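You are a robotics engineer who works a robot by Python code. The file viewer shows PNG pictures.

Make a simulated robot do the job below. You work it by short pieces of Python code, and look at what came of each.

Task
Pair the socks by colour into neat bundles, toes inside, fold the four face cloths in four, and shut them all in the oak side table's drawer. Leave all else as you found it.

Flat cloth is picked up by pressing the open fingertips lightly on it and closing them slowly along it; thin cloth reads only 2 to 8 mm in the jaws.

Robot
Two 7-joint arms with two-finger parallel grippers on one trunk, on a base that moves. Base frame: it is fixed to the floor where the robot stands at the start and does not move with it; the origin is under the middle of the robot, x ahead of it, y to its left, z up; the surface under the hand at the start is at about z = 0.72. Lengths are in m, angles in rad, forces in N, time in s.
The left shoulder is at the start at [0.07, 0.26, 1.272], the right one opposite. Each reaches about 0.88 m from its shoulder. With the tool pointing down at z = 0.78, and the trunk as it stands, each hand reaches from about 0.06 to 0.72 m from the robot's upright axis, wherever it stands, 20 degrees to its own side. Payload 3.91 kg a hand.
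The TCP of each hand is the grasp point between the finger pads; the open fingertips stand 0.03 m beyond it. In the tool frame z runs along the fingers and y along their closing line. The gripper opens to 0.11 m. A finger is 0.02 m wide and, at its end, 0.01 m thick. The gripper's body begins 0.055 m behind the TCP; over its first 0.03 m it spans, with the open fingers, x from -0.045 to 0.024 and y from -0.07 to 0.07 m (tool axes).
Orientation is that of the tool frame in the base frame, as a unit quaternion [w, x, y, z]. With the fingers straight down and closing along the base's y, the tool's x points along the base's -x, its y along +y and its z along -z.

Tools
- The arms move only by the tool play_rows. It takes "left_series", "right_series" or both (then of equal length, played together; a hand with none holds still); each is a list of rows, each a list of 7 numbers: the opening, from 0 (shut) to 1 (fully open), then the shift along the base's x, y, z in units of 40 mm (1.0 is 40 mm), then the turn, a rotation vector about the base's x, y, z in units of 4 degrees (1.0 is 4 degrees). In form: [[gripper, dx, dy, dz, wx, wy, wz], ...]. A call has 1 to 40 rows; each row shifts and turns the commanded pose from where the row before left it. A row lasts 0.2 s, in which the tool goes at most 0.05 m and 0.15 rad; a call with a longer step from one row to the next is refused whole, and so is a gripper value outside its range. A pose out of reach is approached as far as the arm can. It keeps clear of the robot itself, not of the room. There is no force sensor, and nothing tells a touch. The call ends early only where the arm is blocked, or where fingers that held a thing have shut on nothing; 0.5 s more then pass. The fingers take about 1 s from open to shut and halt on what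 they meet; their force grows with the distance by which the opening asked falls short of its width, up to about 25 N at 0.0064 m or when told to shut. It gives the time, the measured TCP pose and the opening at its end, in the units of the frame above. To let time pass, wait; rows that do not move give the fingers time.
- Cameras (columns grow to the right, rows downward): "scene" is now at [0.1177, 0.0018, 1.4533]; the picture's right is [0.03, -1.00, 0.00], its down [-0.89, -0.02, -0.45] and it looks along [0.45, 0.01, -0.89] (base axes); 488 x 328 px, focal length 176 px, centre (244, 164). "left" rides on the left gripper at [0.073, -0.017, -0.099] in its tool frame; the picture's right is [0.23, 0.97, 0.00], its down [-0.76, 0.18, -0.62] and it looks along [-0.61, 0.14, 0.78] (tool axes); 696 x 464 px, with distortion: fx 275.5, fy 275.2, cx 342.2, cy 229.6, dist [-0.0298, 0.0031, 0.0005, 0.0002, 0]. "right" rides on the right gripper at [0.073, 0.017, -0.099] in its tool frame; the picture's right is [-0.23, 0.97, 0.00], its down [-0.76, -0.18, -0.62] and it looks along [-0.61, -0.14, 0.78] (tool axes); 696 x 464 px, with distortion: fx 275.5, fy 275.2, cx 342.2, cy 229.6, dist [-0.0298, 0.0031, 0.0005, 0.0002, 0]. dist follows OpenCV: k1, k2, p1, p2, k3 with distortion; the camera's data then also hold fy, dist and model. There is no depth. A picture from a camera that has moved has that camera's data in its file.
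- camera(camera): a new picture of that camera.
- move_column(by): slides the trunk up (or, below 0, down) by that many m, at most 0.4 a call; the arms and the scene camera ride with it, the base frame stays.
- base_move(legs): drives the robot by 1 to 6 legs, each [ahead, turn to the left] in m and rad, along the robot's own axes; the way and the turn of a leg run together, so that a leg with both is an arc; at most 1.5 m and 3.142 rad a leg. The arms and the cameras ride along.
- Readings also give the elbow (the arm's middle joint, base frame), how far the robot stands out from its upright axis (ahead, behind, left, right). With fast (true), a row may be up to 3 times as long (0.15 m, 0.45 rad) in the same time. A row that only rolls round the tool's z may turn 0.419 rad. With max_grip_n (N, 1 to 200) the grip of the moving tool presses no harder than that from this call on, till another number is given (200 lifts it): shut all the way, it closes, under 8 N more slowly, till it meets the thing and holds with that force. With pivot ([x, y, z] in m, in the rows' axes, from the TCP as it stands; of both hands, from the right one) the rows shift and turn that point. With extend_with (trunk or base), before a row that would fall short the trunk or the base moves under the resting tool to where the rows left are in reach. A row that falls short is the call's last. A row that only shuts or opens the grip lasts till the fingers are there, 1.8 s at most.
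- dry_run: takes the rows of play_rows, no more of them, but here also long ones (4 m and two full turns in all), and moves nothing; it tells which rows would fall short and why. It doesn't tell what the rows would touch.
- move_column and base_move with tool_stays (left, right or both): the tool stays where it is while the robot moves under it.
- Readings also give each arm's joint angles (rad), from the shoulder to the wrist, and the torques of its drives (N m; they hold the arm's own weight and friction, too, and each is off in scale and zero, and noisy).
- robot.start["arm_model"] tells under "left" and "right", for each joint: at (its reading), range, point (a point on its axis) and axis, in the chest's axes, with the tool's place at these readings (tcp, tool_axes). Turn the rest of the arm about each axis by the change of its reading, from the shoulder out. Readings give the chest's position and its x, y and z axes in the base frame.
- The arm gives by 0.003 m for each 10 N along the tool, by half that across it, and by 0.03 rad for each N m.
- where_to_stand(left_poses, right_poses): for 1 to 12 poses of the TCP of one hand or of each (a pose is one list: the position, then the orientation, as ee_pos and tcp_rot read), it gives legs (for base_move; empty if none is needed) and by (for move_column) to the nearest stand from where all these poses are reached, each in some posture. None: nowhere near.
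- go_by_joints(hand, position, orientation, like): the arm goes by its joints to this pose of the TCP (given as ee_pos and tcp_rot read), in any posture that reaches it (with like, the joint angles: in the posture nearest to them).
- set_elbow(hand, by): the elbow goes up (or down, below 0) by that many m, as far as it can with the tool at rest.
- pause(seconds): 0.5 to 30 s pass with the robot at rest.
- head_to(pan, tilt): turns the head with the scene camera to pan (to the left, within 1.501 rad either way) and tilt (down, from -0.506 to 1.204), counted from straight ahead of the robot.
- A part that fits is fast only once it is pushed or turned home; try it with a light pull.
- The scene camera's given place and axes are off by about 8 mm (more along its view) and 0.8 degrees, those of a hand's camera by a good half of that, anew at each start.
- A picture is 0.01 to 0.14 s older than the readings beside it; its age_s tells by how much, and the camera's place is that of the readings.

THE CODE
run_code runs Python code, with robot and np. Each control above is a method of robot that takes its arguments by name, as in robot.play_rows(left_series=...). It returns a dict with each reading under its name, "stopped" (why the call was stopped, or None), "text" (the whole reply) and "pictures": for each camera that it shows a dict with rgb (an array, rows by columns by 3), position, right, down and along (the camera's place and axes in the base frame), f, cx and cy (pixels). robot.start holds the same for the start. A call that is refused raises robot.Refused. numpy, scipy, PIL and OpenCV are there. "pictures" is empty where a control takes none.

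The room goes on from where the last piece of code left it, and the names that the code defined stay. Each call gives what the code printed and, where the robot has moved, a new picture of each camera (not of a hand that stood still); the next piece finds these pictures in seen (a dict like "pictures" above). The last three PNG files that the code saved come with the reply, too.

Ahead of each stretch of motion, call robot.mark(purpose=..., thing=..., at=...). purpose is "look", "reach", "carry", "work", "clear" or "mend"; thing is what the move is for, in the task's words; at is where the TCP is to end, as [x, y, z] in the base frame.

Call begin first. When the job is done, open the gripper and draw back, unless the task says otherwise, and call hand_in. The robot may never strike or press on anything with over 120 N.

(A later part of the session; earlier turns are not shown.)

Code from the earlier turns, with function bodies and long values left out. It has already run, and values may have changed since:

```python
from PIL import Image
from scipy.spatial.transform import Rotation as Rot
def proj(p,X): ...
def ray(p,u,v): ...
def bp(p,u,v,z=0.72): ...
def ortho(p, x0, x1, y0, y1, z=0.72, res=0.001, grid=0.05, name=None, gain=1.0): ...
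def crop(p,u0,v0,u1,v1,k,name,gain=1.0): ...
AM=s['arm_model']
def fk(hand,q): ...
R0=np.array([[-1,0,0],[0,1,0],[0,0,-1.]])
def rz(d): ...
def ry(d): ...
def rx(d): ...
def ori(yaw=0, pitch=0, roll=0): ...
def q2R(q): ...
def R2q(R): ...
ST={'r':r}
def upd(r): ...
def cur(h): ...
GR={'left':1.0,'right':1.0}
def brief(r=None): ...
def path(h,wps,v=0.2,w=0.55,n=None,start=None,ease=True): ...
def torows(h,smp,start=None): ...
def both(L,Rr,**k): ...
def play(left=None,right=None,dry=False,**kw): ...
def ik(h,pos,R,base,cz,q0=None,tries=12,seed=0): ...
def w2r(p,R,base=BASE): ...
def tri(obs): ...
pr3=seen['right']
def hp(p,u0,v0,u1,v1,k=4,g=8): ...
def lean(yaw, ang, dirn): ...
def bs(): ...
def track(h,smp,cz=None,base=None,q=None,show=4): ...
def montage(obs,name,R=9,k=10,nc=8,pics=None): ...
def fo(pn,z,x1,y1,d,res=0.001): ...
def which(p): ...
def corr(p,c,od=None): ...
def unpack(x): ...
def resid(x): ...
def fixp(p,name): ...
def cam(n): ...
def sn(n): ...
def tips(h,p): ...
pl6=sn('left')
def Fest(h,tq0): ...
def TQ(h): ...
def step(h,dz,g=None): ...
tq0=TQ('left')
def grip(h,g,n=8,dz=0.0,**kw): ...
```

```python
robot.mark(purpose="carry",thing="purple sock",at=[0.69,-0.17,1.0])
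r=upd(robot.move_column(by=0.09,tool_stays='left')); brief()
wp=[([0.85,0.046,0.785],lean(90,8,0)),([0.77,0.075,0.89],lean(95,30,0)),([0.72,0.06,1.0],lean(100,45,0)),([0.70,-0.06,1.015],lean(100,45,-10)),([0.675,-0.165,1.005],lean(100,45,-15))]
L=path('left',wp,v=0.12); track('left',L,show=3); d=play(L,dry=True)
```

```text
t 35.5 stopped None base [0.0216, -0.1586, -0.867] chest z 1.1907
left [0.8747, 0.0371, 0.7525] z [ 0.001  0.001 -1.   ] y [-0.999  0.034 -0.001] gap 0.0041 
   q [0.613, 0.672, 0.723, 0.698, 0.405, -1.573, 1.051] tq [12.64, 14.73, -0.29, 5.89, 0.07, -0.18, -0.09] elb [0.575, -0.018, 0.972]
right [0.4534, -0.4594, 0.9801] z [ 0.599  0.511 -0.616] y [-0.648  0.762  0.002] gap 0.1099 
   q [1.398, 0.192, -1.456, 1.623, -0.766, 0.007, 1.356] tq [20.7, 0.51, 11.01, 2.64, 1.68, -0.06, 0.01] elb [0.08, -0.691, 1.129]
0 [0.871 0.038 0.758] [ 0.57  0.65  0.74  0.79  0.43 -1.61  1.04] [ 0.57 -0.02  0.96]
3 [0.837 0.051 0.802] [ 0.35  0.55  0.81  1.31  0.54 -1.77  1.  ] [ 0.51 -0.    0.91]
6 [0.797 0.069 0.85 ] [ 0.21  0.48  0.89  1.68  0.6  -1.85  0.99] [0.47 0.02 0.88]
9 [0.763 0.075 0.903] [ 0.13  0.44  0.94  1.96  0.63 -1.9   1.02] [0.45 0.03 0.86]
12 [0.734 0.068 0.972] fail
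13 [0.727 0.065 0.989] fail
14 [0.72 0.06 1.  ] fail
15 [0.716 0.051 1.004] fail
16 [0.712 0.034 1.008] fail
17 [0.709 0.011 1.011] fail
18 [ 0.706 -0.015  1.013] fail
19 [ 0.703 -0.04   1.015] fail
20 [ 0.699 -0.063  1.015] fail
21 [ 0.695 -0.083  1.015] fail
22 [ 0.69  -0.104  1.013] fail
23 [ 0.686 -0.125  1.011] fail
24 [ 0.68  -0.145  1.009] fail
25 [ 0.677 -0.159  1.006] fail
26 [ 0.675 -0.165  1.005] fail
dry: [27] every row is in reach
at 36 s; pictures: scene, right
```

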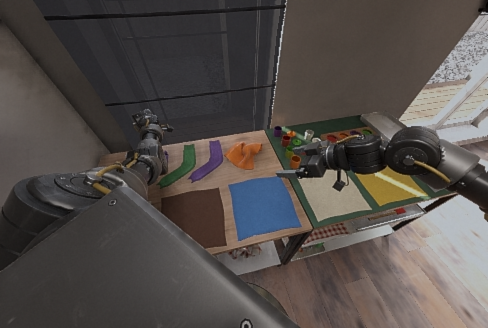

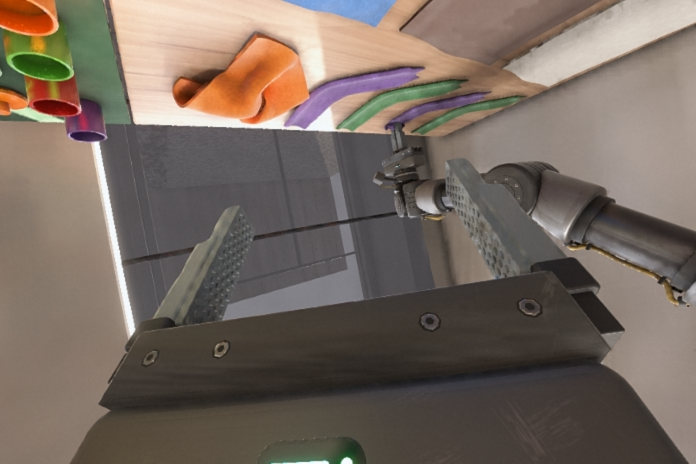

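```python
wp=[([0.85,0.046,0.785],lean(90,8,0)),([0.775,0.075,0.89],lean(95,33,0)),([0.735,0.05,1.0],lean(100,52,0))]
L=path('left',wp,v=0.12); track('left',L,show=3); d=play(L,dry=True)
if 'every row' in d['text']: play(L); brief()
```

```text
0 [0.871 0.039 0.758] [ 0.57  0.65  0.74  0.79  0.43 -1.61  1.04] [ 0.57 -0.02  0.96]
3 [0.834 0.053 0.805] [ 0.34  0.53  0.82  1.34  0.55 -1.77  1.  ] [ 0.51 -0.    0.9 ]
6 [0.794 0.071 0.858] [ 0.21  0.45  0.92  1.74  0.6  -1.82  0.97] [0.46 0.01 0.87]
9 [0.763 0.073 0.916] [ 0.17  0.39  0.98  2.02  0.64 -1.83  0.97] [0.44 0.01 0.86]
12 [0.741 0.058 0.978] [ 0.15  0.39  0.96  2.24  0.64 -1.85  1.08] [0.44 0.01 0.86]
14 [0.735 0.05  1.   ] [ 0.15  0.4   0.94  2.31  0.63 -1.85  1.15] [0.44 0.01 0.86]
dry: [15] every row is in reach
left err mm [ 0.7 -0.3 -1.3] deg 0.27
t 39.0 stopped None base [0.0216, -0.1586, -0.867] chest z 1.1907
left [0.7357, 0.0497, 0.9987] z [ 0.786 -0.    -0.619] y [-0.61  -0.171 -0.774] gap 0.0038 
   q [0.126, 0.412, 0.913, 2.304, 0.661, -1.852, 1.15] tq [6.72, 13.56, 0.97, 3.96, -0.27, 0.8, -0.05] elb [0.437, 0.023, 0.859]
right [0.4541, -0.4593, 0.9803] z [ 0.599  0.511 -0.616] y [-0.648  0.762  0.002] gap 0.1099 
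   q [1.398, 0.19, -1.456, 1.625, -0.766, 0.007, 1.358] tq [20.19, 0.98, 10.67, 2.69, 1.74, -0.14, -0.04] elb [0.08, -0.691, 1.13]
at 39 s; pictures: scene, left
```

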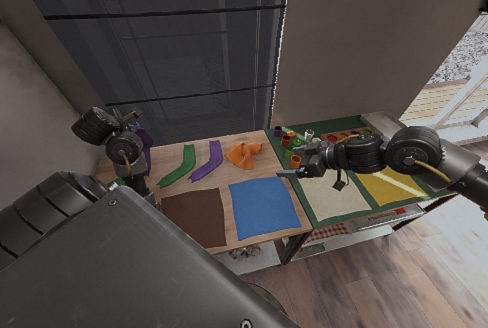

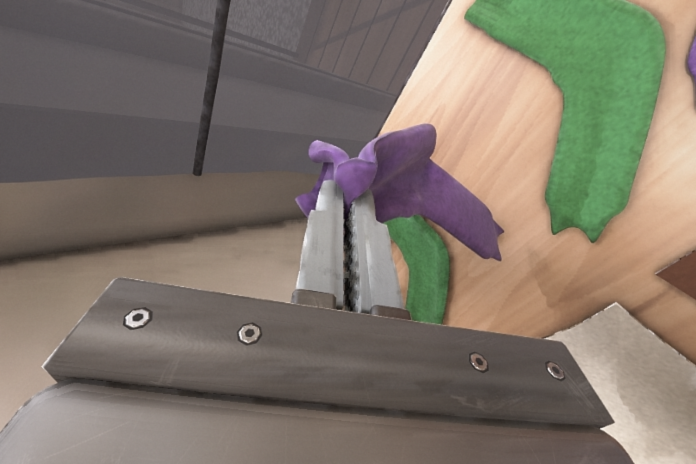

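```python
a=sn('left'); b=cam('right')
def rot180(p,u0,v0,u1,v1,k,name):
    Image.fromarray(p['rgb'][v0:v1,u0:u1]).resize(((u1-u0)*k,(v1-v0)*k),Image.LANCZOS).rotate(180).save(name)
crop(b,330,50,560,260,5,'a.png',1.3)
crop(a,280,100,540,290,5,'b.png')
```

```text
at 42 s; pictures: a.png, b.png
```

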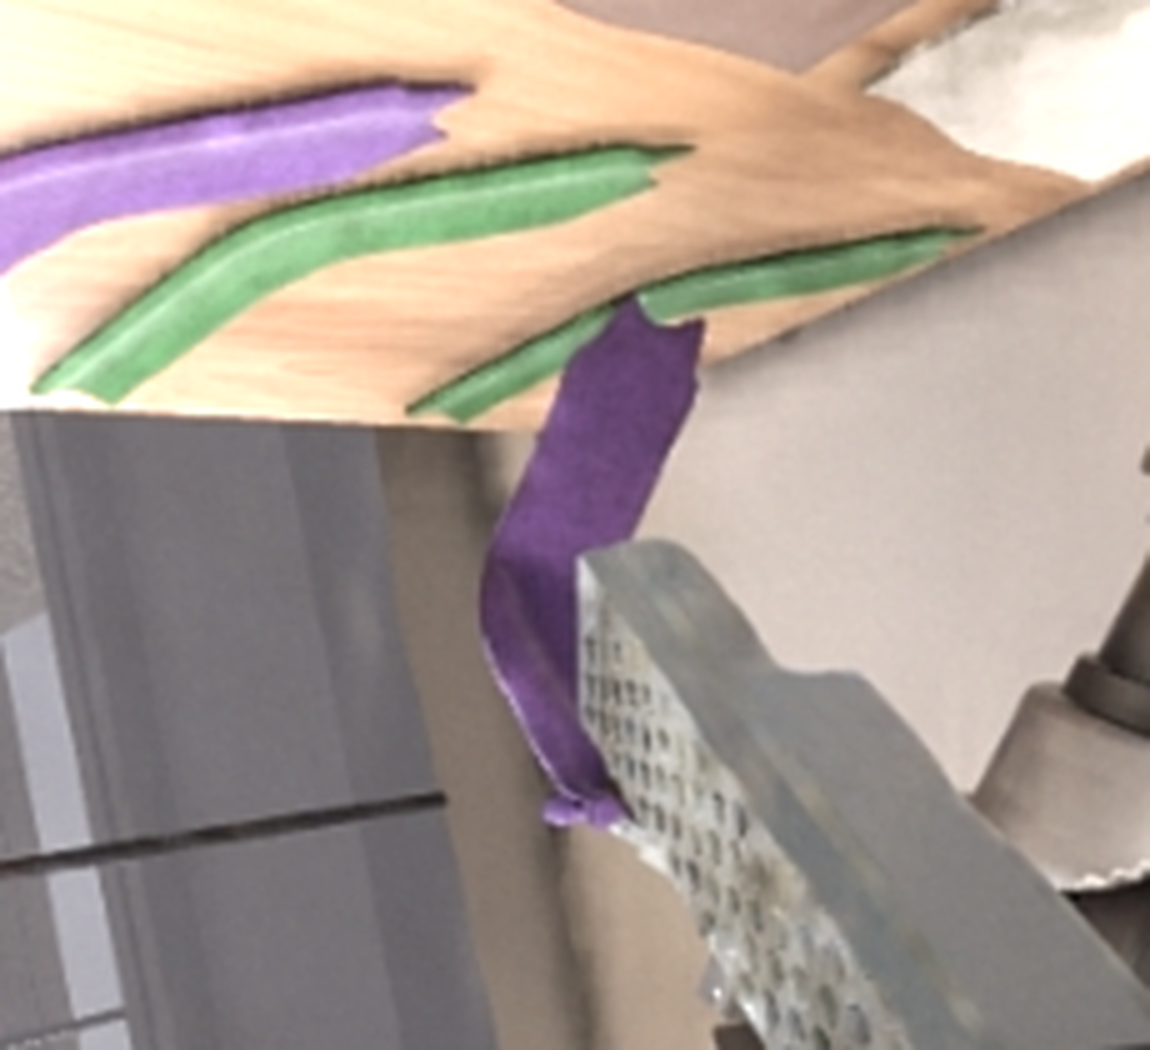

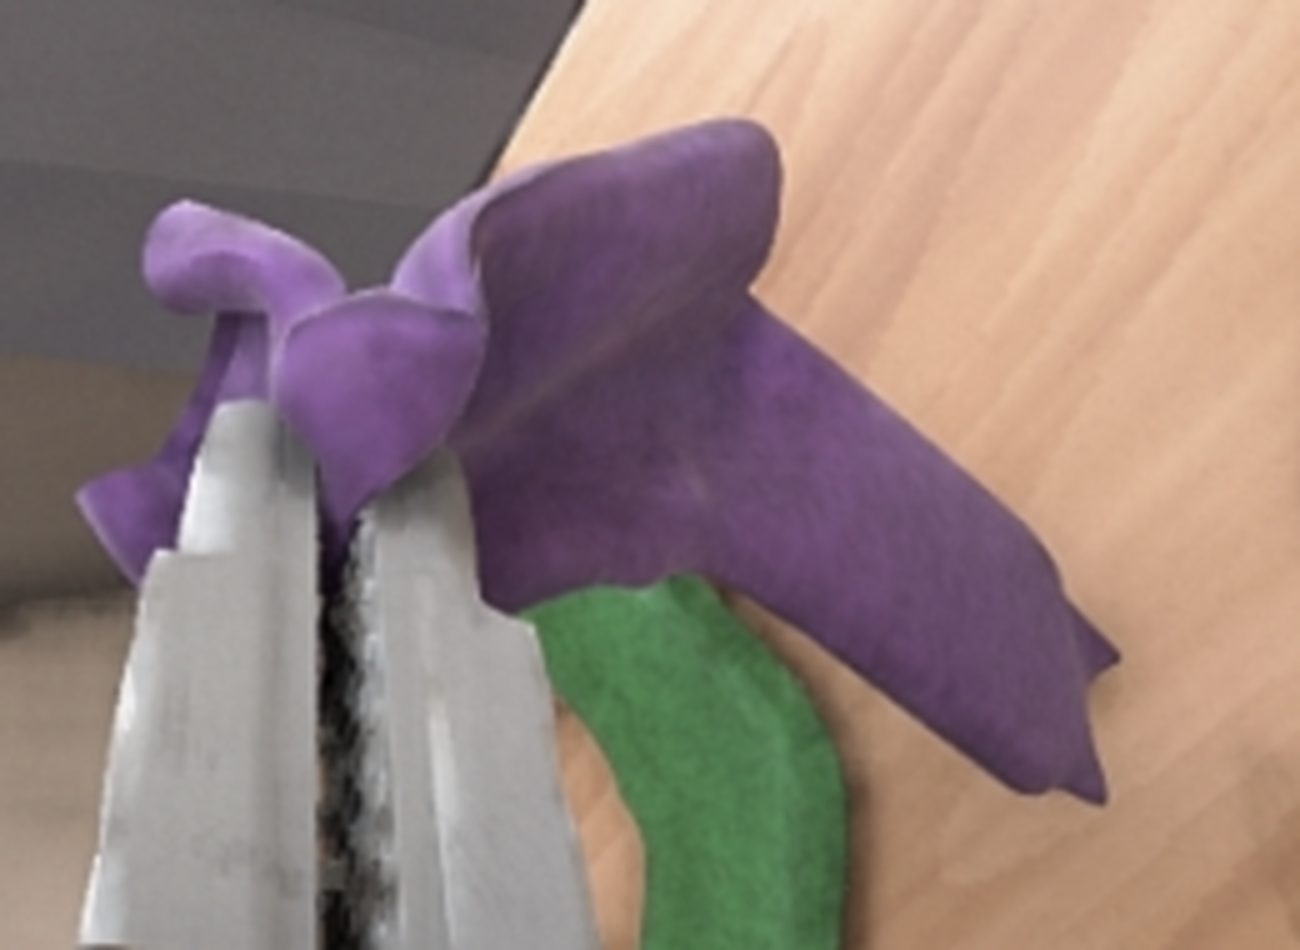

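```python
print(tri([(a,504,231.5),(b,457.5,109)])); print(tri([(a,501,261),(b,471,114)]))
print('heel',tri([(a,432,125),(b,427,165)]))
P,R=cur('left'); print('tip',P+R[:,2]*0.03)
ortho(a,0.55,1.0,-0.25,0.42,z=0.723,name='a.png',res=0.0005)
ortho(fixp(pr3,'right'),0.6,1.0,-0.5,0.25,z=0.724,name='b.png',res=0.0005)
```

```text
(array([0.71494394, 0.07831651, 0.75485794]), [array([0.3, 0.9]), array([-0.5,  0.1])])
(array([0.69525111, 0.09706717, 0.77414331]), [array([0., 0.]), array([-0.,  0.])])
heel (array([0.79040138, 0.0179215 , 0.86769292]), [array([4. , 9.2]), array([-2.9,  1.9])])
tip [0.75927063 0.04969652 0.98014129]
at 42 s; pictures: a.png, b.png
```

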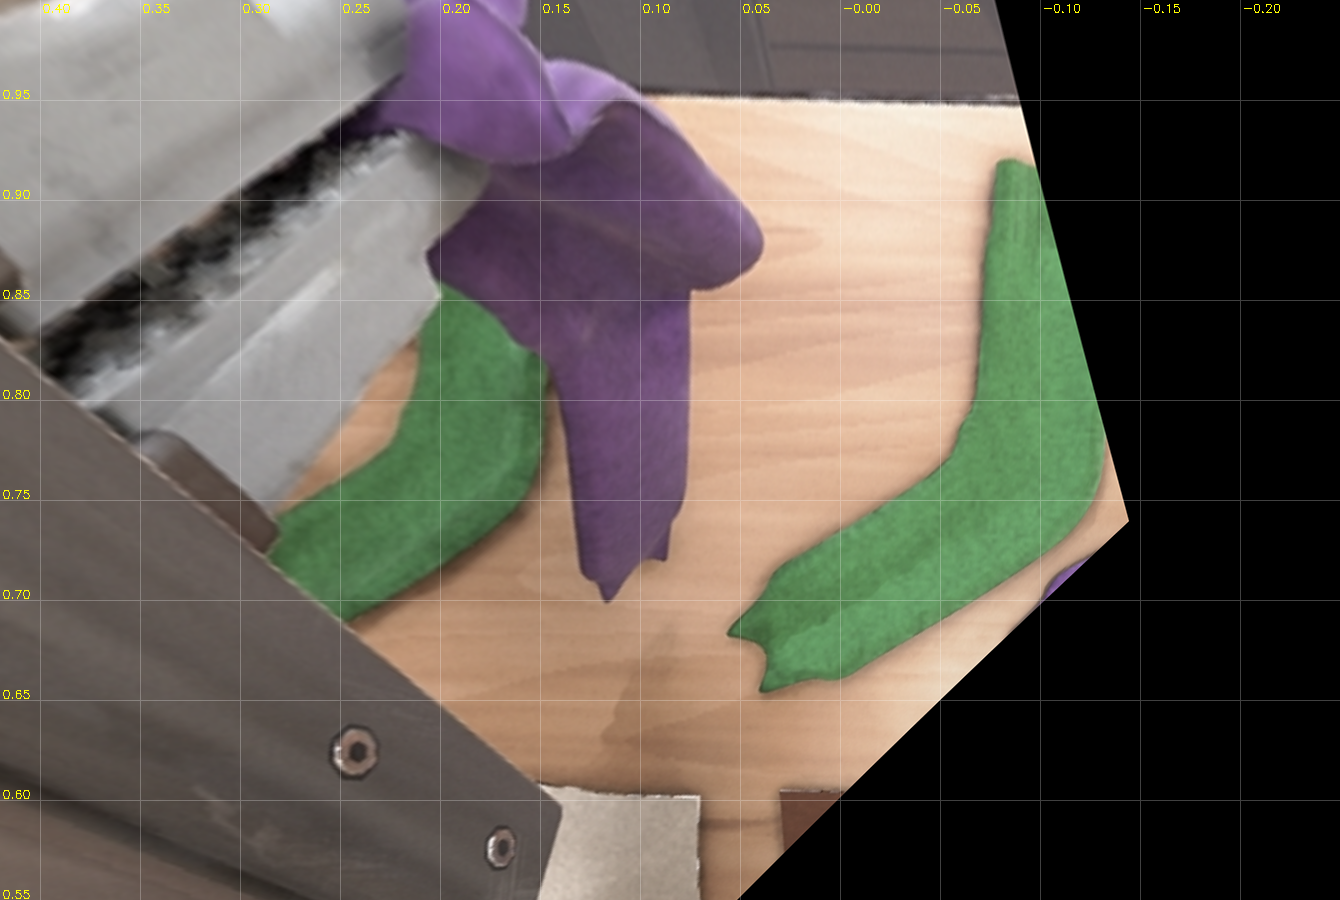

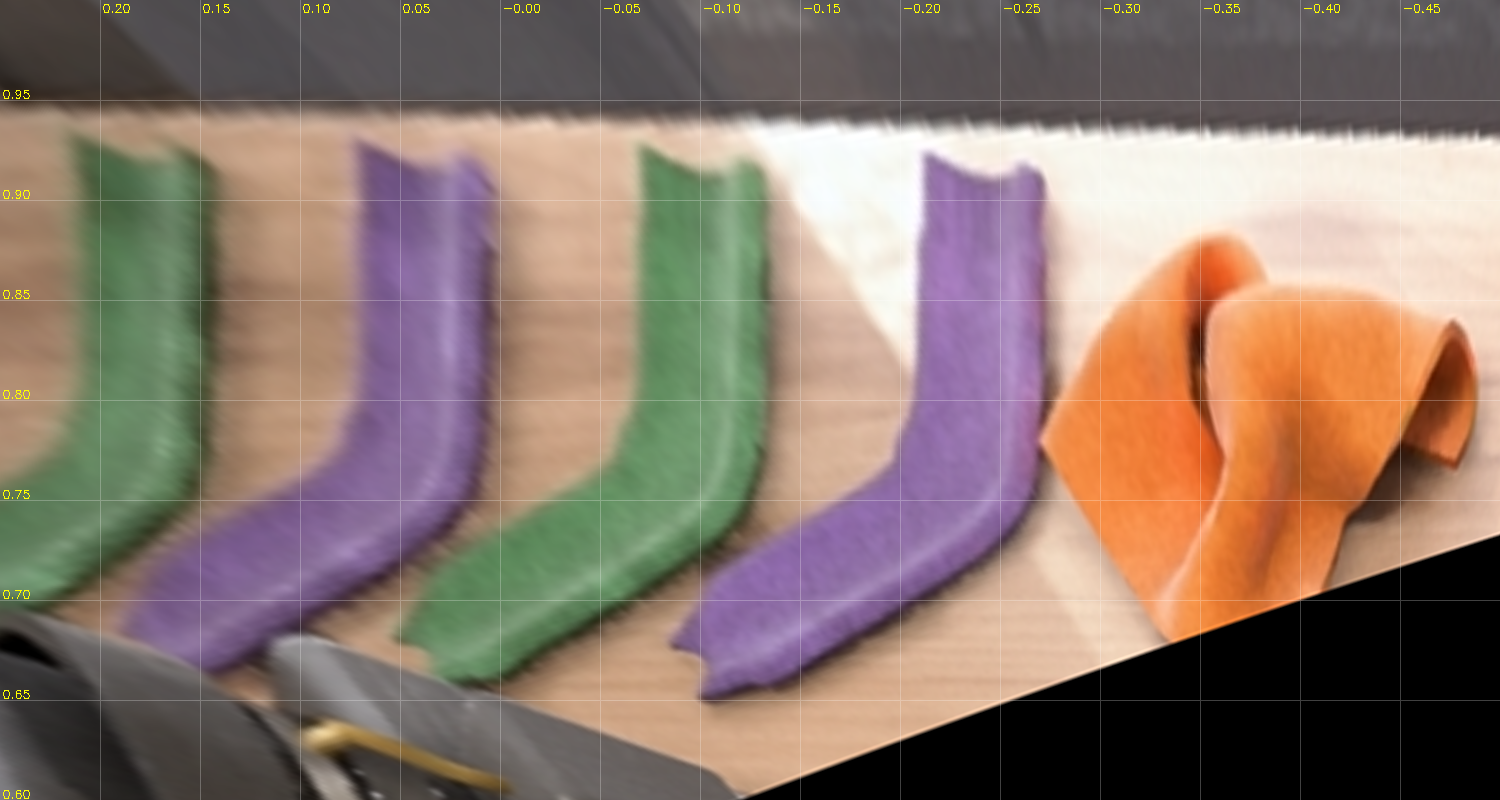

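```python
def T(tip,R): return np.array(tip,float)-R[:,2]*0.03
Rh=rz(-58)@lean(100,52,0)
Rm=rz(-30)@lean(100,52,0)
wp=[(T([0.70,-0.06,0.985],Rm),Rm),(T([0.638,-0.148,0.968],Rh),Rh)]
L=path('left',wp,v=0.10,w=0.4); track('left',L,show=3); d=play(L,dry=True)
if 'every row' in d['text']:
    play(L); brief(); upd(robot.pause(seconds=0.5))
    a=cam('left'); b=cam('right'); crop(b,300,30,560,260,4,'a.png',1.2)
```

```text
0 [0.733 0.045 0.999] [ 0.13  0.41  0.92  2.31  0.67 -1.86  1.12] [0.44 0.02 0.86]
3 [0.713 0.007 1.003] [-0.17  0.69  0.6   2.39  1.36 -1.96  0.96] [0.44 0.14 0.91]
4 [ 0.705 -0.006  1.003] fail
5 [ 0.697 -0.019  1.003] fail
6 [ 0.689 -0.033  1.003] fail
7 [ 0.681 -0.045  1.003] fail
8 [ 0.673 -0.058  1.003] fail
9 [ 0.665 -0.07   1.002] fail
10 [ 0.657 -0.082  1.   ] fail
11 [ 0.649 -0.094  0.997] fail
12 [ 0.641 -0.106  0.994] fail
13 [ 0.634 -0.117  0.99 ] fail
14 [ 0.628 -0.125  0.988] fail
15 [ 0.625 -0.128  0.986] fail
dry: [16] left hand would fall short: row 7, 8, 9, 10, 11, 12, 13, 14, 15 (row 7: joint 5, 6 at its end (1 is at the shoulder); short by 0.006 m and 0.052 rad; another posture of the arm reaches the last pose; with extend_with the robot looks for a place from which the rows are in reach)
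at 46 s; pictures: scene
```

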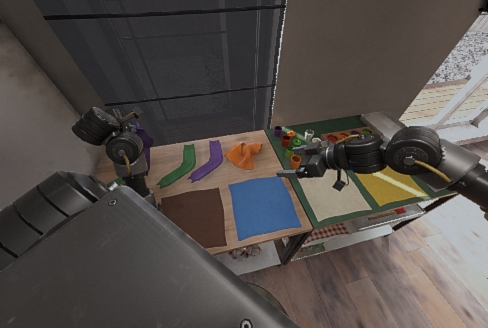

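```python
def ok(d): return 'every row' in d['text']
def dry(h,L): 
    return robot.dry_run(**{h+'_series':torows(h,L)})['text']
for ang,dirn,yaw in [(52,-30,45),(52,-40,50),(60,-45,45),(65,-55,45),(45,-25,45),(52,-20,45),(30,-20,45),(0,0,45)]:
    Rh=lean(yaw,ang,dirn)
    L=path('left',[([0.685,-0.05,1.0],Rot.from_matrix([cur('left')[1],Rh]).mean().as_matrix()),(T([0.638,-0.148,0.968],Rh),Rh)],v=0.10,w=0.4)
    print(ang,dirn,yaw,dry('left',L)[:150]); track('left',L,show=100) if 0 else None
    o=ik('left',L[-1][0],Rh,*bs(),q0=np.array([0,0.3,0.7,2.3,0.6,-1.8,1.0]),tries=1); print([(q.round(2),p[3].round(2)) for q,p in o])
```

```text
52 -30 45 left hand would fall short: row 8, 9, 10, 11, 12, 13, 14 (row 8: joint 4, 6 at its end (1 is at the shoulder); short by 0.007 m and 0.035 rad; the las
[]
52 -40 50 left hand would fall short: row 9, 10, 11, 12, 13, 14 (row 9: joint 4, 6 at its end (1 is at the shoulder); short by 0.018 m and 0.07 rad; the last po
[]
60 -45 45 left hand would fall short: row 9, 10, 11, 12, 13 (row 9: joint 4, 6 at its end (1 is at the shoulder); short by 0.019 m and 0.07 rad; the last pose i
[]
65 -55 45 left hand would fall short: row 8, 9, 10, 11, 12, 13, 14 (row 8: joint 4, 5, 6 at its end (1 is at the shoulder); short by 0.005 m and 0.035 rad; anot
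[]
45 -25 45 left hand would fall short: row 9, 10, 11, 12, 13, 14 (row 9: joint 4, 6 at its end (1 is at the shoulder); short by 0.02 m and 0.07 rad; the last pos
[]
52 -20 45 left hand would fall short: row 8, 9, 10, 11, 12, 13, 14 (row 8: joint 4 at its end (1 is at the shoulder); short by 0.017 m and 0.07 rad; the last po
[]
30 -20 45 left hand would fall short: row 9, 10, 11, 12, 13, 14 (row 9: joint 4, 5, 6 at its end (1 is at the shoulder); short by 0.014 m and 0.07 rad; another 
[]
0 0 45 left hand would fall short: row 4, 5, 6, 7, 8, 9, 10, 11, 12, 13, 14, 15, 16, 17, 18, 19 (row 4: joint 6 at its end (1 is at the shoulder); short by 0
[]
at 49 s; pictures: scene
```

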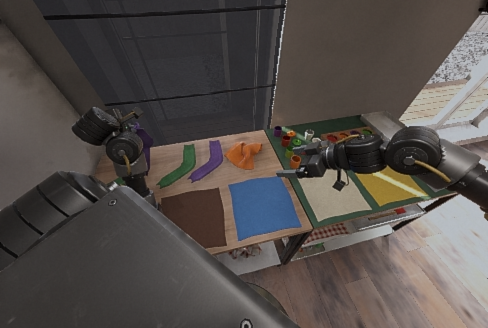

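```python
LU=np.hypot(0.378,0.031); LF=np.hypot(0.232,0.031); AU=np.arctan2(0.031,0.378); AF=np.arctan2(0.031,0.232)
def aik(h,pos,R,base=None,cz=None,psis=np.radians(np.arange(-180,180,10)),margin=0.02):
    b,c=bs(); base=base or b; cz=cz or c
    B=rz(np.degrees(base[2])); o=np.array([base[0],base[1],cz]); sg=1 if h=='left' else -1
    p=B.T@(np.array(pos)-o); Rl=B.T@R; S=np.array([0.07,0.26*sg,0]); zt=Rl[:,2]; W6=p-0.19*zt
    rg=np.array(AM[h]['range']); out=[]
    for psi in psis:
      for br in (1,-1):
        d=(W6-S)/np.linalg.norm(W6-S); good=False
        for it in range(60):
            W5=W6-0.078*d; v=W5-S; D=np.linalg.norm(v); Dc=min(D,LU+LF-1e-6); n=v/D
            e1=np.array([0,0,-1.])+n*n[2]; e1/=np.linalg.norm(e1); e2=np.cross(n,e1)*sg   # psi=0 elbow down, +90 outward
            e=np.cos(psi)*e1+np.sin(psi)*e2
            if Dc<LU-LF: break
            al=np.arccos((LU**2+Dc**2-LF**2)/(2*LU*Dc)); be=np.arccos((LF**2+Dc**2-LU**2)/(2*LF*Dc))
            au=al+AU; af=be+AF
            zu=np.cos(au)*n+np.sin(au)*e; xu=np.sin(au)*n-np.cos(au)*e
            zf=np.cos(af)*n-np.sin(af)*e; xf=-np.sin(af)*n-np.cos(af)*e
            pr_=zt-(zt@xf)*xf; dn=br*pr_/np.linalg.norm(pr_)
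            if np.linalg.norm(dn-d)<1e-4: good=D<LU+LF; break
            d=d+0.5*(dn-d); d/=np.linalg.norm(d)
        if not good: continue
        Ru=np.stack([xu,np.cross(-zu,xu),-zu],1); Rf=np.stack([xf,np.cross(-zf,xf),-zf],1)
        E=S+LU*(np.cos(al)*n+np.sin(al)*e)
        a1,a2,a3=Rot.from_matrix(Ru).as_euler('YXZ')
        dl=Rf.T@d; a5=np.arctan2(dl[1],-dl[2])
        Rw=(Rf@rx(np.degrees(a5))).T@Rl@R0.T
        a6=np.arctan2(Rw[0,2],Rw[2,2]); a7=np.arctan2(Rw[1,0],Rw[1,1])
        wrap=lambda x:(x+np.pi)%(2*np.pi)-np.pi
        for (b1,b2,b3) in ((a1,a2,a3),(wrap(a1+np.pi),wrap(np.pi-a2),wrap(a3+np.pi))):
            q=np.array([-b1,b2*sg,b3,au+af,a5*sg,-a6,a7])
            if np.all(q>rg[:,0]+margin) and np.all(q<rg[:,1]-margin): out.append((round(np.degrees(psi)),q,B@E+o))
    return out
for h in ('left','right'):
    P,R=cur(h); o=aik(h,P,R); print(ST['r'][h+'_joint angles'])
    for psi,q,E in o[::4]: t,Rt,_,_=fk(h,q); B=rz(np.degrees(bs()[0][2])); print(psi,q.round(2),E.round(2),np.linalg.norm(B@t+[*bs()[0][:2],bs()[1]]-P).round(4),np.abs(B@Rt-R).max().round(3))
def rng_(o): return sorted({(x[0]) for x in o})
for cz in (1.10,1.19,1.28):
    print(cz)
    for nm,pos,R in [('now',*cur('left')),('hangV',(0.64,-0.15,1.0),ori(45)),('hang25',(0.63,-0.15,1.0),lean(45,25,-20)),('hang45',(0.62,-0.15,0.99),lean(45,45,-30)),('toe',(0.675,-0.11,0.755),ori(28)),('cuff',(0.85,-0.24,0.755),ori(90))]:
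        print('  ',nm,rng_(aik('left',pos,R,cz=cz)))
```

```text
[0.126, 0.412, 0.913, 2.304, 0.661, -1.852, 1.15]
-180 [ 2.8   0.79  2.03  2.3   0.45 -0.82 -1.98] [0.55 0.07 1.42] 0.0009 0.0
-160 [ 2.51  0.69  1.97  2.3   0.79 -0.82 -1.97] [ 0.58 -0.    1.4 ] 0.0008 0.0
-140 [ 2.24  0.61  1.88  2.3   1.14 -0.82 -1.97] [ 0.6  -0.07  1.36] 0.0008 0.0
-100 [ 1.36  0.29  2.05  2.3  -1.27 -1.85  1.17] [ 0.59 -0.22  1.1 ] 0.0005 0.0
-60 [ 0.9   0.17  1.63  2.3  -0.56 -1.85  1.16] [ 0.52 -0.2   0.96] 0.0005 0.0
-20 [ 0.43  0.24  1.19  2.3   0.15 -1.85  1.15] [ 0.46 -0.09  0.87] 0.0005 0.0
20 [ 0.02  0.49  0.82  2.3   0.86 -1.85  1.14] [0.43 0.07 0.87] 0.0005 0.0
50 [ 2.88  2.38 -2.55  2.3   1.39 -1.85  1.13] [0.45 0.17 0.93] 0.0005 0.0
110 [ 1.03  2.02 -1.35  2.3  -0.76 -0.82 -2.  ] [0.46 0.27 1.27] 0.0009 0.0
150 [ 0.15  2.19 -1.1   2.3  -0.07 -0.82 -1.99] [0.5  0.18 1.39] 0.001 0.0
[1.398, 0.19, -1.456, 1.625, -0.766, 0.007, 1.358]
40 [ 1.05  0.02  0.81  1.52 -1.34 -0.28 -1.08] [ 0.1  -0.63  1.02] 0.5921 1.19
80 [ 1.39  0.19  1.44  1.62 -0.78  0.01 -1.35] [ 0.08 -0.69  1.13] 0.9762 1.56
120 [ 1.77  0.11  2.09  1.66 -0.14  0.13 -1.67] [ 0.1  -0.68  1.25] 0.9141 1.669
1.1
   now [-180, -170, -160, -150, -140, -130, -120, 80, 90, 100, 110, 120, 130, 140, 150, 160]
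   hangV [-170, -160, -150, -140, -130, -120, -110, 110, 120, 130, 140]
   hang25 [-170, -160, -150, -140, -130, -120, -110, -100, 100, 110, 120, 130, 140]
   hang45 []
   toe [-180, -160, -150, -140, -130, -120, -110, -100, 100, 110, 120, 130, 140, 150, 160, 170]
   cuff [-140, -130, -120, -10, 0, 10, 120, 130, 140]
1.19
   now [-180, -170, -160, -150, -140, -130, -110, -100, -90, -80, -70, -60, -50, -40, -30, -20, -10, 0, 10, 20, 30, 40, 50, 80, 90, 100, 110, 120, 130, 140, 150, 160, 170]
   hangV [-170, -160, -150, -140, -130, -120, -110, -100, 100, 110, 120, 130, 140, 150]
   hang25 [-170, -160, -150, -140, -130, -120, -110, 100, 110, 120, 130, 140, 150]
   hang45 []
   toe [-140, -130, -120, -110, -100, -90, 110, 120, 130]
   cuff [0]
1.28
   now [-180, -170, -160, -150, -140, -130, 40, 50, 60, 70, 80, 90, 100, 110, 120, 130, 140, 150, 160, 170]
   hangV [-160, -150, -140, -130, -120, -110, -100, 100, 110, 120, 130, 140, 150, 160]
   hang25 [-160, -150, -140, -130, -120, -110, 100, 110, 120, 130, 140, 150, 160]
   hang45 [-100, -50, -40, -30, -20, -10, 120, 140]
   toe [-130, -120, -110, -100, -90, -80, -70, -20, -10, 0, 10, 20, 70, 80, 130, 140]
   cuff []
at 49 s; pictures: none, as the robot has not moved
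```

```python
_aik=aik
import inspect
def aik(h,pos,R,base=None,cz=None,psis=np.radians(np.arange(-180,180,10)),margin=0.02):
    if h=='left': return _aik(h,pos,R,base,cz,psis,margin)
    # mirror the right arm onto the left one
    b,c=bs(); base=base or b; M=np.diag([1,-1,1.])
    o=_aik('left',M@np.array(pos,float),M@R@M,(base[0],-base[1],-base[2]),cz or c,psis,margin)
    return [(psi,q,M@E) for psi,q,E in o]
r=upd(robot.move_column(by=0.10,tool_stays='both')); brief()
for ang,dirn,yaw in [(52,-58,42),(48,-45,42),(45,-35,42),(40,-30,42)]:
    Rh=lean(yaw,ang,dirn)
    L=path('left',[([0.685,-0.05,1.0],Rot.from_matrix([cur('left')[1],Rh]).mean().as_matrix()),(T([0.638,-0.148,0.968],Rh),Rh)],v=0.10,w=0.4)
    print(ang,dirn,yaw,dry('left',L)[:150],rng_(aik('left',L[-1][0],Rh)))
```

```text
t 54.8 stopped None base [0.0216, -0.1586, -0.867] chest z 1.2921
left [0.7349, 0.05, 0.998] z [ 0.785 -0.001 -0.619] y [-0.61  -0.169 -0.774] gap 0.0038 
   q [0.4, 0.101, 1.154, 2.171, 0.899, -1.573, 0.426] tq [10.49, 9.37, -2.47, 5.23, -0.92, 0.28, -0.07] elb [0.418, -0.119, 0.953]
right [0.4544, -0.4599, 0.9799] z [ 0.599  0.512 -0.616] y [-0.65   0.76   0.001] gap 0.1099 
   q [1.236, 0.175, -1.55, 1.501, -0.641, -0.007, 1.159] tq [20.27, 0.03, 10.34, 4.07, 1.55, -0.03, 0.0] elb [0.075, -0.676, 1.168]
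52 -58 42 left hand would fall short: row 10, 11, 12, 13, 14, 15, 16 (row 10: joint 5, 6 at its end (1 is at the shoulder); short by 0.006 m and 0.035 rad; anot []
48 -45 42 left hand would fall short: row 12 (row 12: the arm would meet the robot's body; short by 0.006 m and 0.035 rad; another posture of the arm reaches th [-180, -170, 140, 150, 160, 170]
45 -35 42 every row is in reach [-180, -130, -120, -110, -100, -90, -80, -70, -60, -50, -40, -30, -20, -10, 0, 10, 20, 30, 40, 70, 80, 90, 100, 160, 170]
40 -30 42 every row is in reach [-130, -120, -110, -100, -90, -80, -60, -50, -40, -30, -20, -10, 0, 10, 20, 30, 40, 50, 60, 90, 100, 110, 120, 130, 140, 150, 160, 170]
at 55 s; pictures: scene
```

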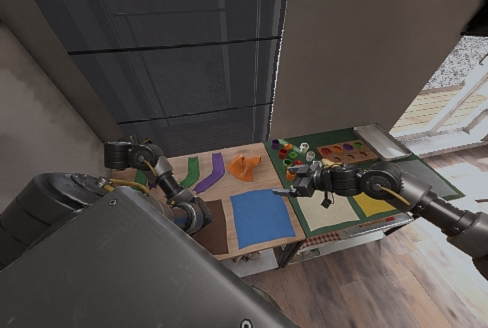

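```python
Rh=lean(48,42,-33)
L=path('left',[([0.685,-0.05,1.005],Rot.from_matrix([cur('left')[1],Rh]).mean().as_matrix()),(T([0.645,-0.148,0.975],Rh),Rh)],v=0.10,w=0.4)
t=dry('left',L); print(t)
if 'every' in t:
    play(L); upd(robot.pause(seconds=0.5)); brief()
    a=cam('left'); b=cam('right'); crop(b,300,30,560,260,4,'a.png',1.2)
```

```text
every row is in reach
left err mm [ 0.3 -0.2  0.9] deg 0.24
t 62.2 stopped None base [0.0216, -0.1586, -0.867] chest z 1.292
left [0.6289, -0.1374, 0.9981] z [ 0.562 -0.365 -0.742] y [-0.533  0.526 -0.663] gap 0.0038 
   q [0.14, -0.051, 0.696, 2.452, 0.541, -1.894, 0.515] tq [8.21, 4.76, -0.98, 5.15, -0.48, 0.42, -0.07] elb [0.315, -0.101, 0.92]
right [0.4538, -0.4598, 0.9799] z [ 0.599  0.511 -0.616] y [-0.648  0.762  0.002] gap 0.1099 
   q [1.234, 0.176, -1.55, 1.504, -0.642, -0.009, 1.161] tq [19.92, -0.05, 9.88, 3.61, 1.63, 0.03, -0.02] elb [0.074, -0.676, 1.168]
at 62 s; pictures: scene, left, a.png
```

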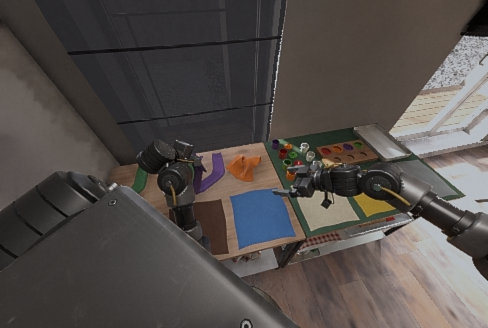

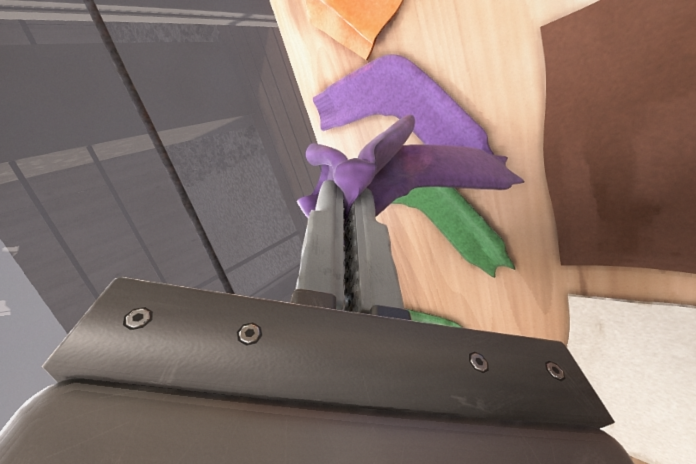

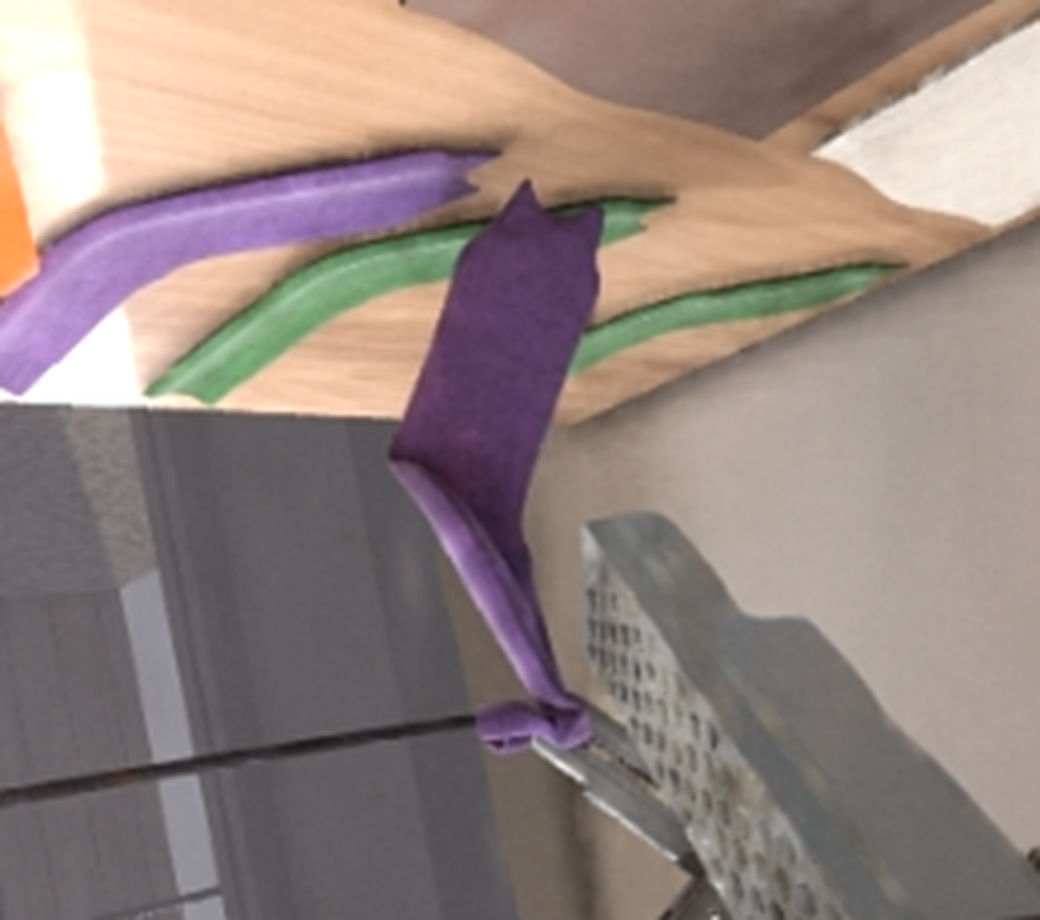

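```python
print(tri([(a,509,157),(b,432,74.5)])); print(tri([(a,524,181),(b,451,82)]))
ortho(a,0.55,1.0,-0.40,0.15,z=0.723,name='a.png',res=0.0005)
```

```text
(array([ 0.63112072, -0.11027671,  0.74863984]), [array([-0.8, -0.2]), array([ 0.4, -0.2])])
(array([ 0.6154644 , -0.0871907 ,  0.76793996]), [array([0.3, 0.1]), array([-0.1,  0.1])])
at 62 s; pictures: a.png
```

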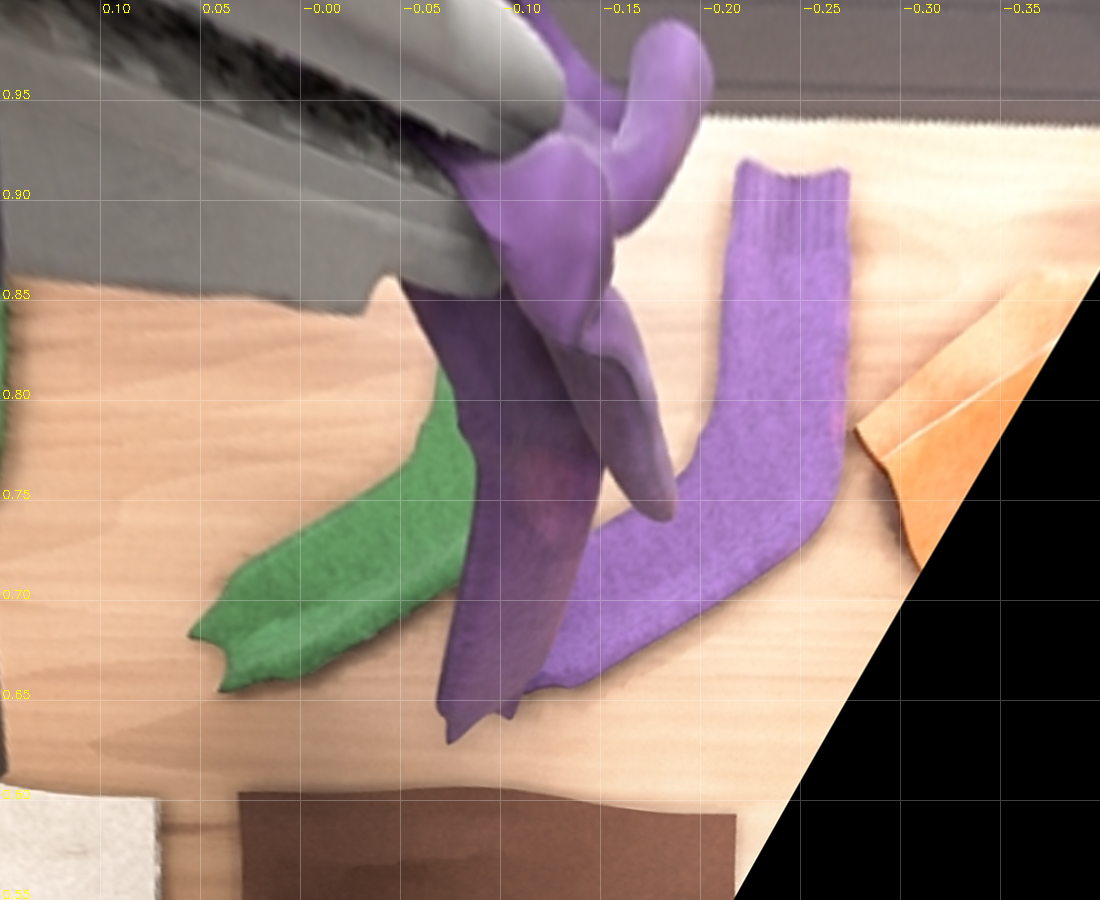

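```python
R1=lean(45,40,-33); R2=lean(48,32,-30)
wp=[(T([0.662,-0.140,0.955],R1),R1),(T([0.680,-0.160,0.930],R1),R1),(T([0.718,-0.205,0.885],R2),R2)]
L=path('left',wp,v=0.07,w=0.4); t=dry('left',L); print(t)
if 'every' in t:
    play(L); brief()
    a=cam('left'); b=cam('right'); crop(b,260,30,520,230,4,'a.png',1.2); ortho(a,0.55,1.0,-0.40,0.15,z=0.725,name='b.png',res=0.0005)
```

```text
every row is in reach
left err mm [-0.3 -0.2 -0.6] deg 0.27
t 66.4 stopped None base [0.0216, -0.1586, -0.867] chest z 1.292
left [0.7039, -0.1973, 0.9098] z [ 0.459 -0.268 -0.847] y [-0.611  0.597 -0.52 ] gap 0.0038 
   q [0.197, 0.044, 0.501, 1.99, 0.557, -1.642, 0.635] tq [11.27, 5.64, -0.21, 6.9, -0.41, 0.33, -0.09] elb [0.355, -0.099, 0.927]
right [0.4538, -0.4599, 0.9798] z [ 0.599  0.511 -0.616] y [-0.648  0.762  0.002] gap 0.1099 
   q [1.234, 0.176, -1.55, 1.504, -0.642, -0.009, 1.161] tq [19.83, -0.27, 10.16, 3.84, 1.63, 0.06, -0.04] elb [0.074, -0.676, 1.168]
at 66 s; pictures: scene, left, a.png, b.png
```

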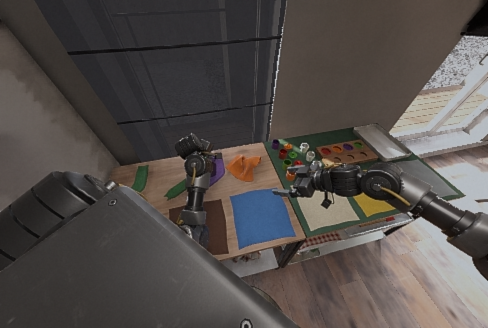

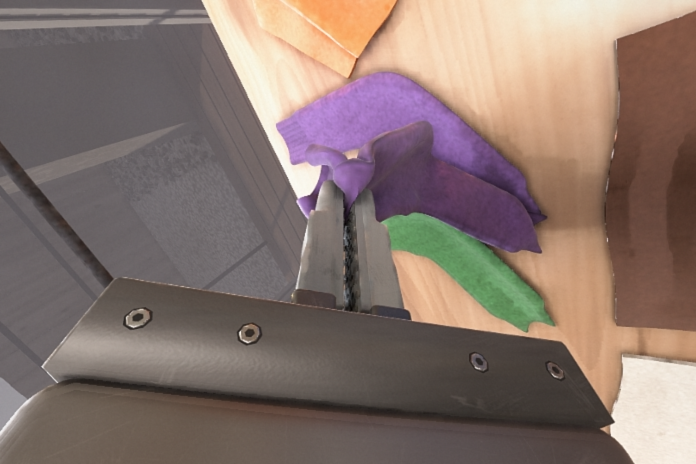

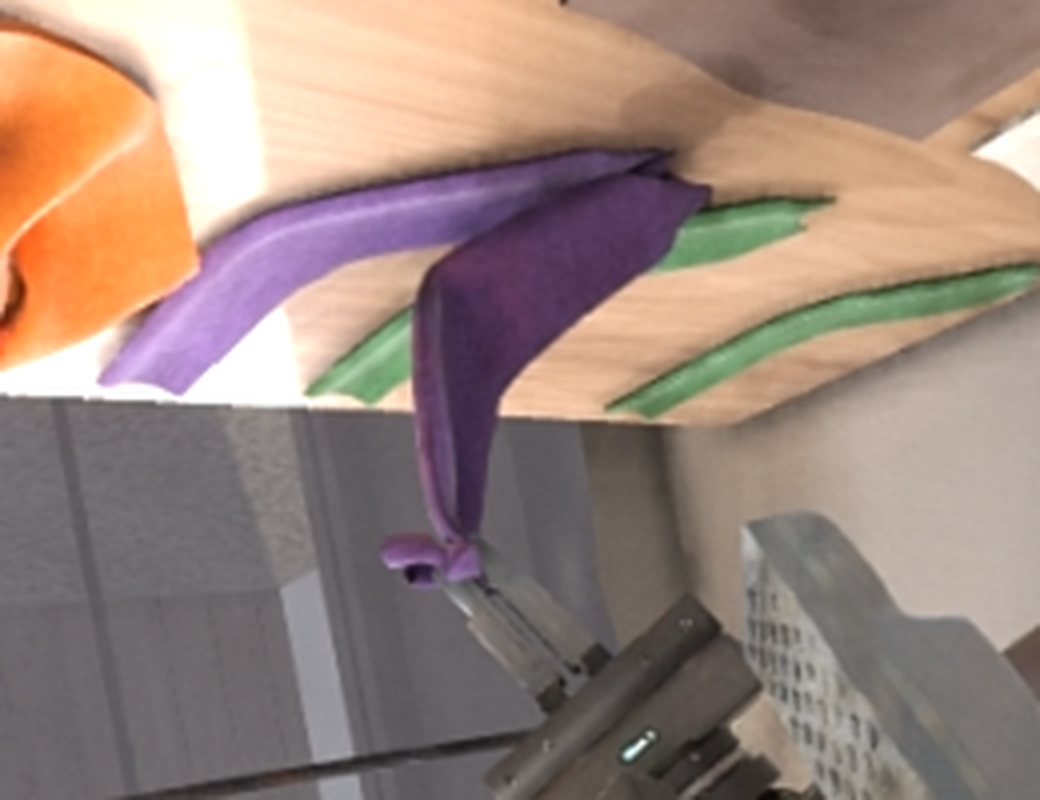

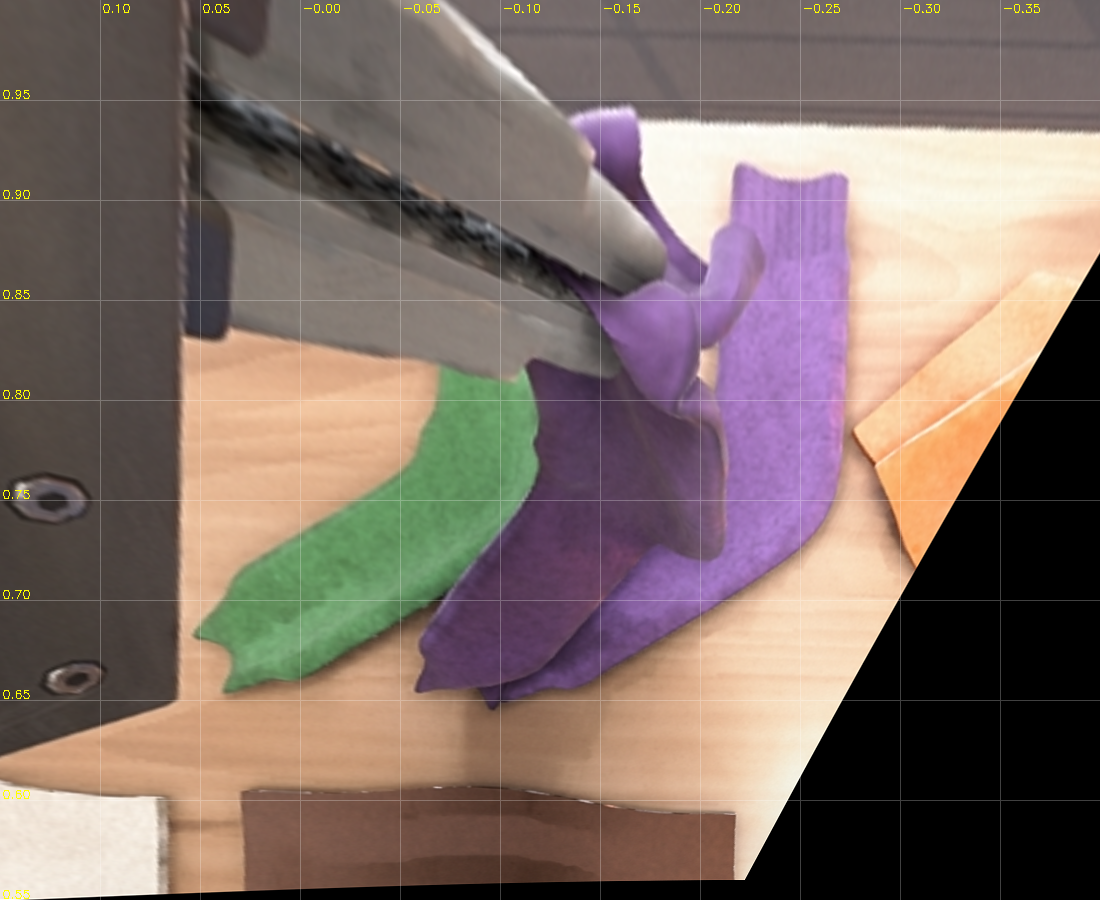

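```python
R3=lean(58,25,-25)
wp=[(T([0.775,-0.250,0.830],R3),R3)]
L=path('left',wp,v=0.07,w=0.4); t=dry('left',L); print(t)
def views(x0=0.55,x1=1.0,y0=-0.40,y1=0.15,z=0.725,box=(220,30,480,230)):
    global a,b
    a=cam('left'); b=cam('right'); crop(b,*box,4,'a.png',1.1); ortho(a,x0,x1,y0,y1,z=z,name='b.png',res=0.0005)
if 'every' in t:
    play(L); brief(); views()
```

```text
every row is in reach
left err mm [0.1 0.1 0.5] deg 0.37
t 68.5 stopped None base [0.0216, -0.1586, -0.867] chest z 1.292
left [0.7636, -0.2445, 0.8577] z [ 0.387 -0.175 -0.906] y [-0.761  0.494 -0.42 ] gap 0.0038 
   q [0.363, 0.119, 0.394, 1.566, 0.611, -1.494, 0.838] tq [15.57, 7.24, -0.11, 6.98, -0.28, 0.39, -0.03] elb [0.412, -0.128, 0.952]
right [0.4538, -0.4598, 0.9799] z [ 0.599  0.512 -0.616] y [-0.65   0.76   0.001] gap 0.1099 
   q [1.236, 0.176, -1.55, 1.504, -0.642, -0.009, 1.161] tq [19.7, -0.54, 10.13, 3.41, 1.64, 0.03, -0.06] elb [0.074, -0.676, 1.168]
at 69 s; pictures: scene, left, a.png, b.png
```

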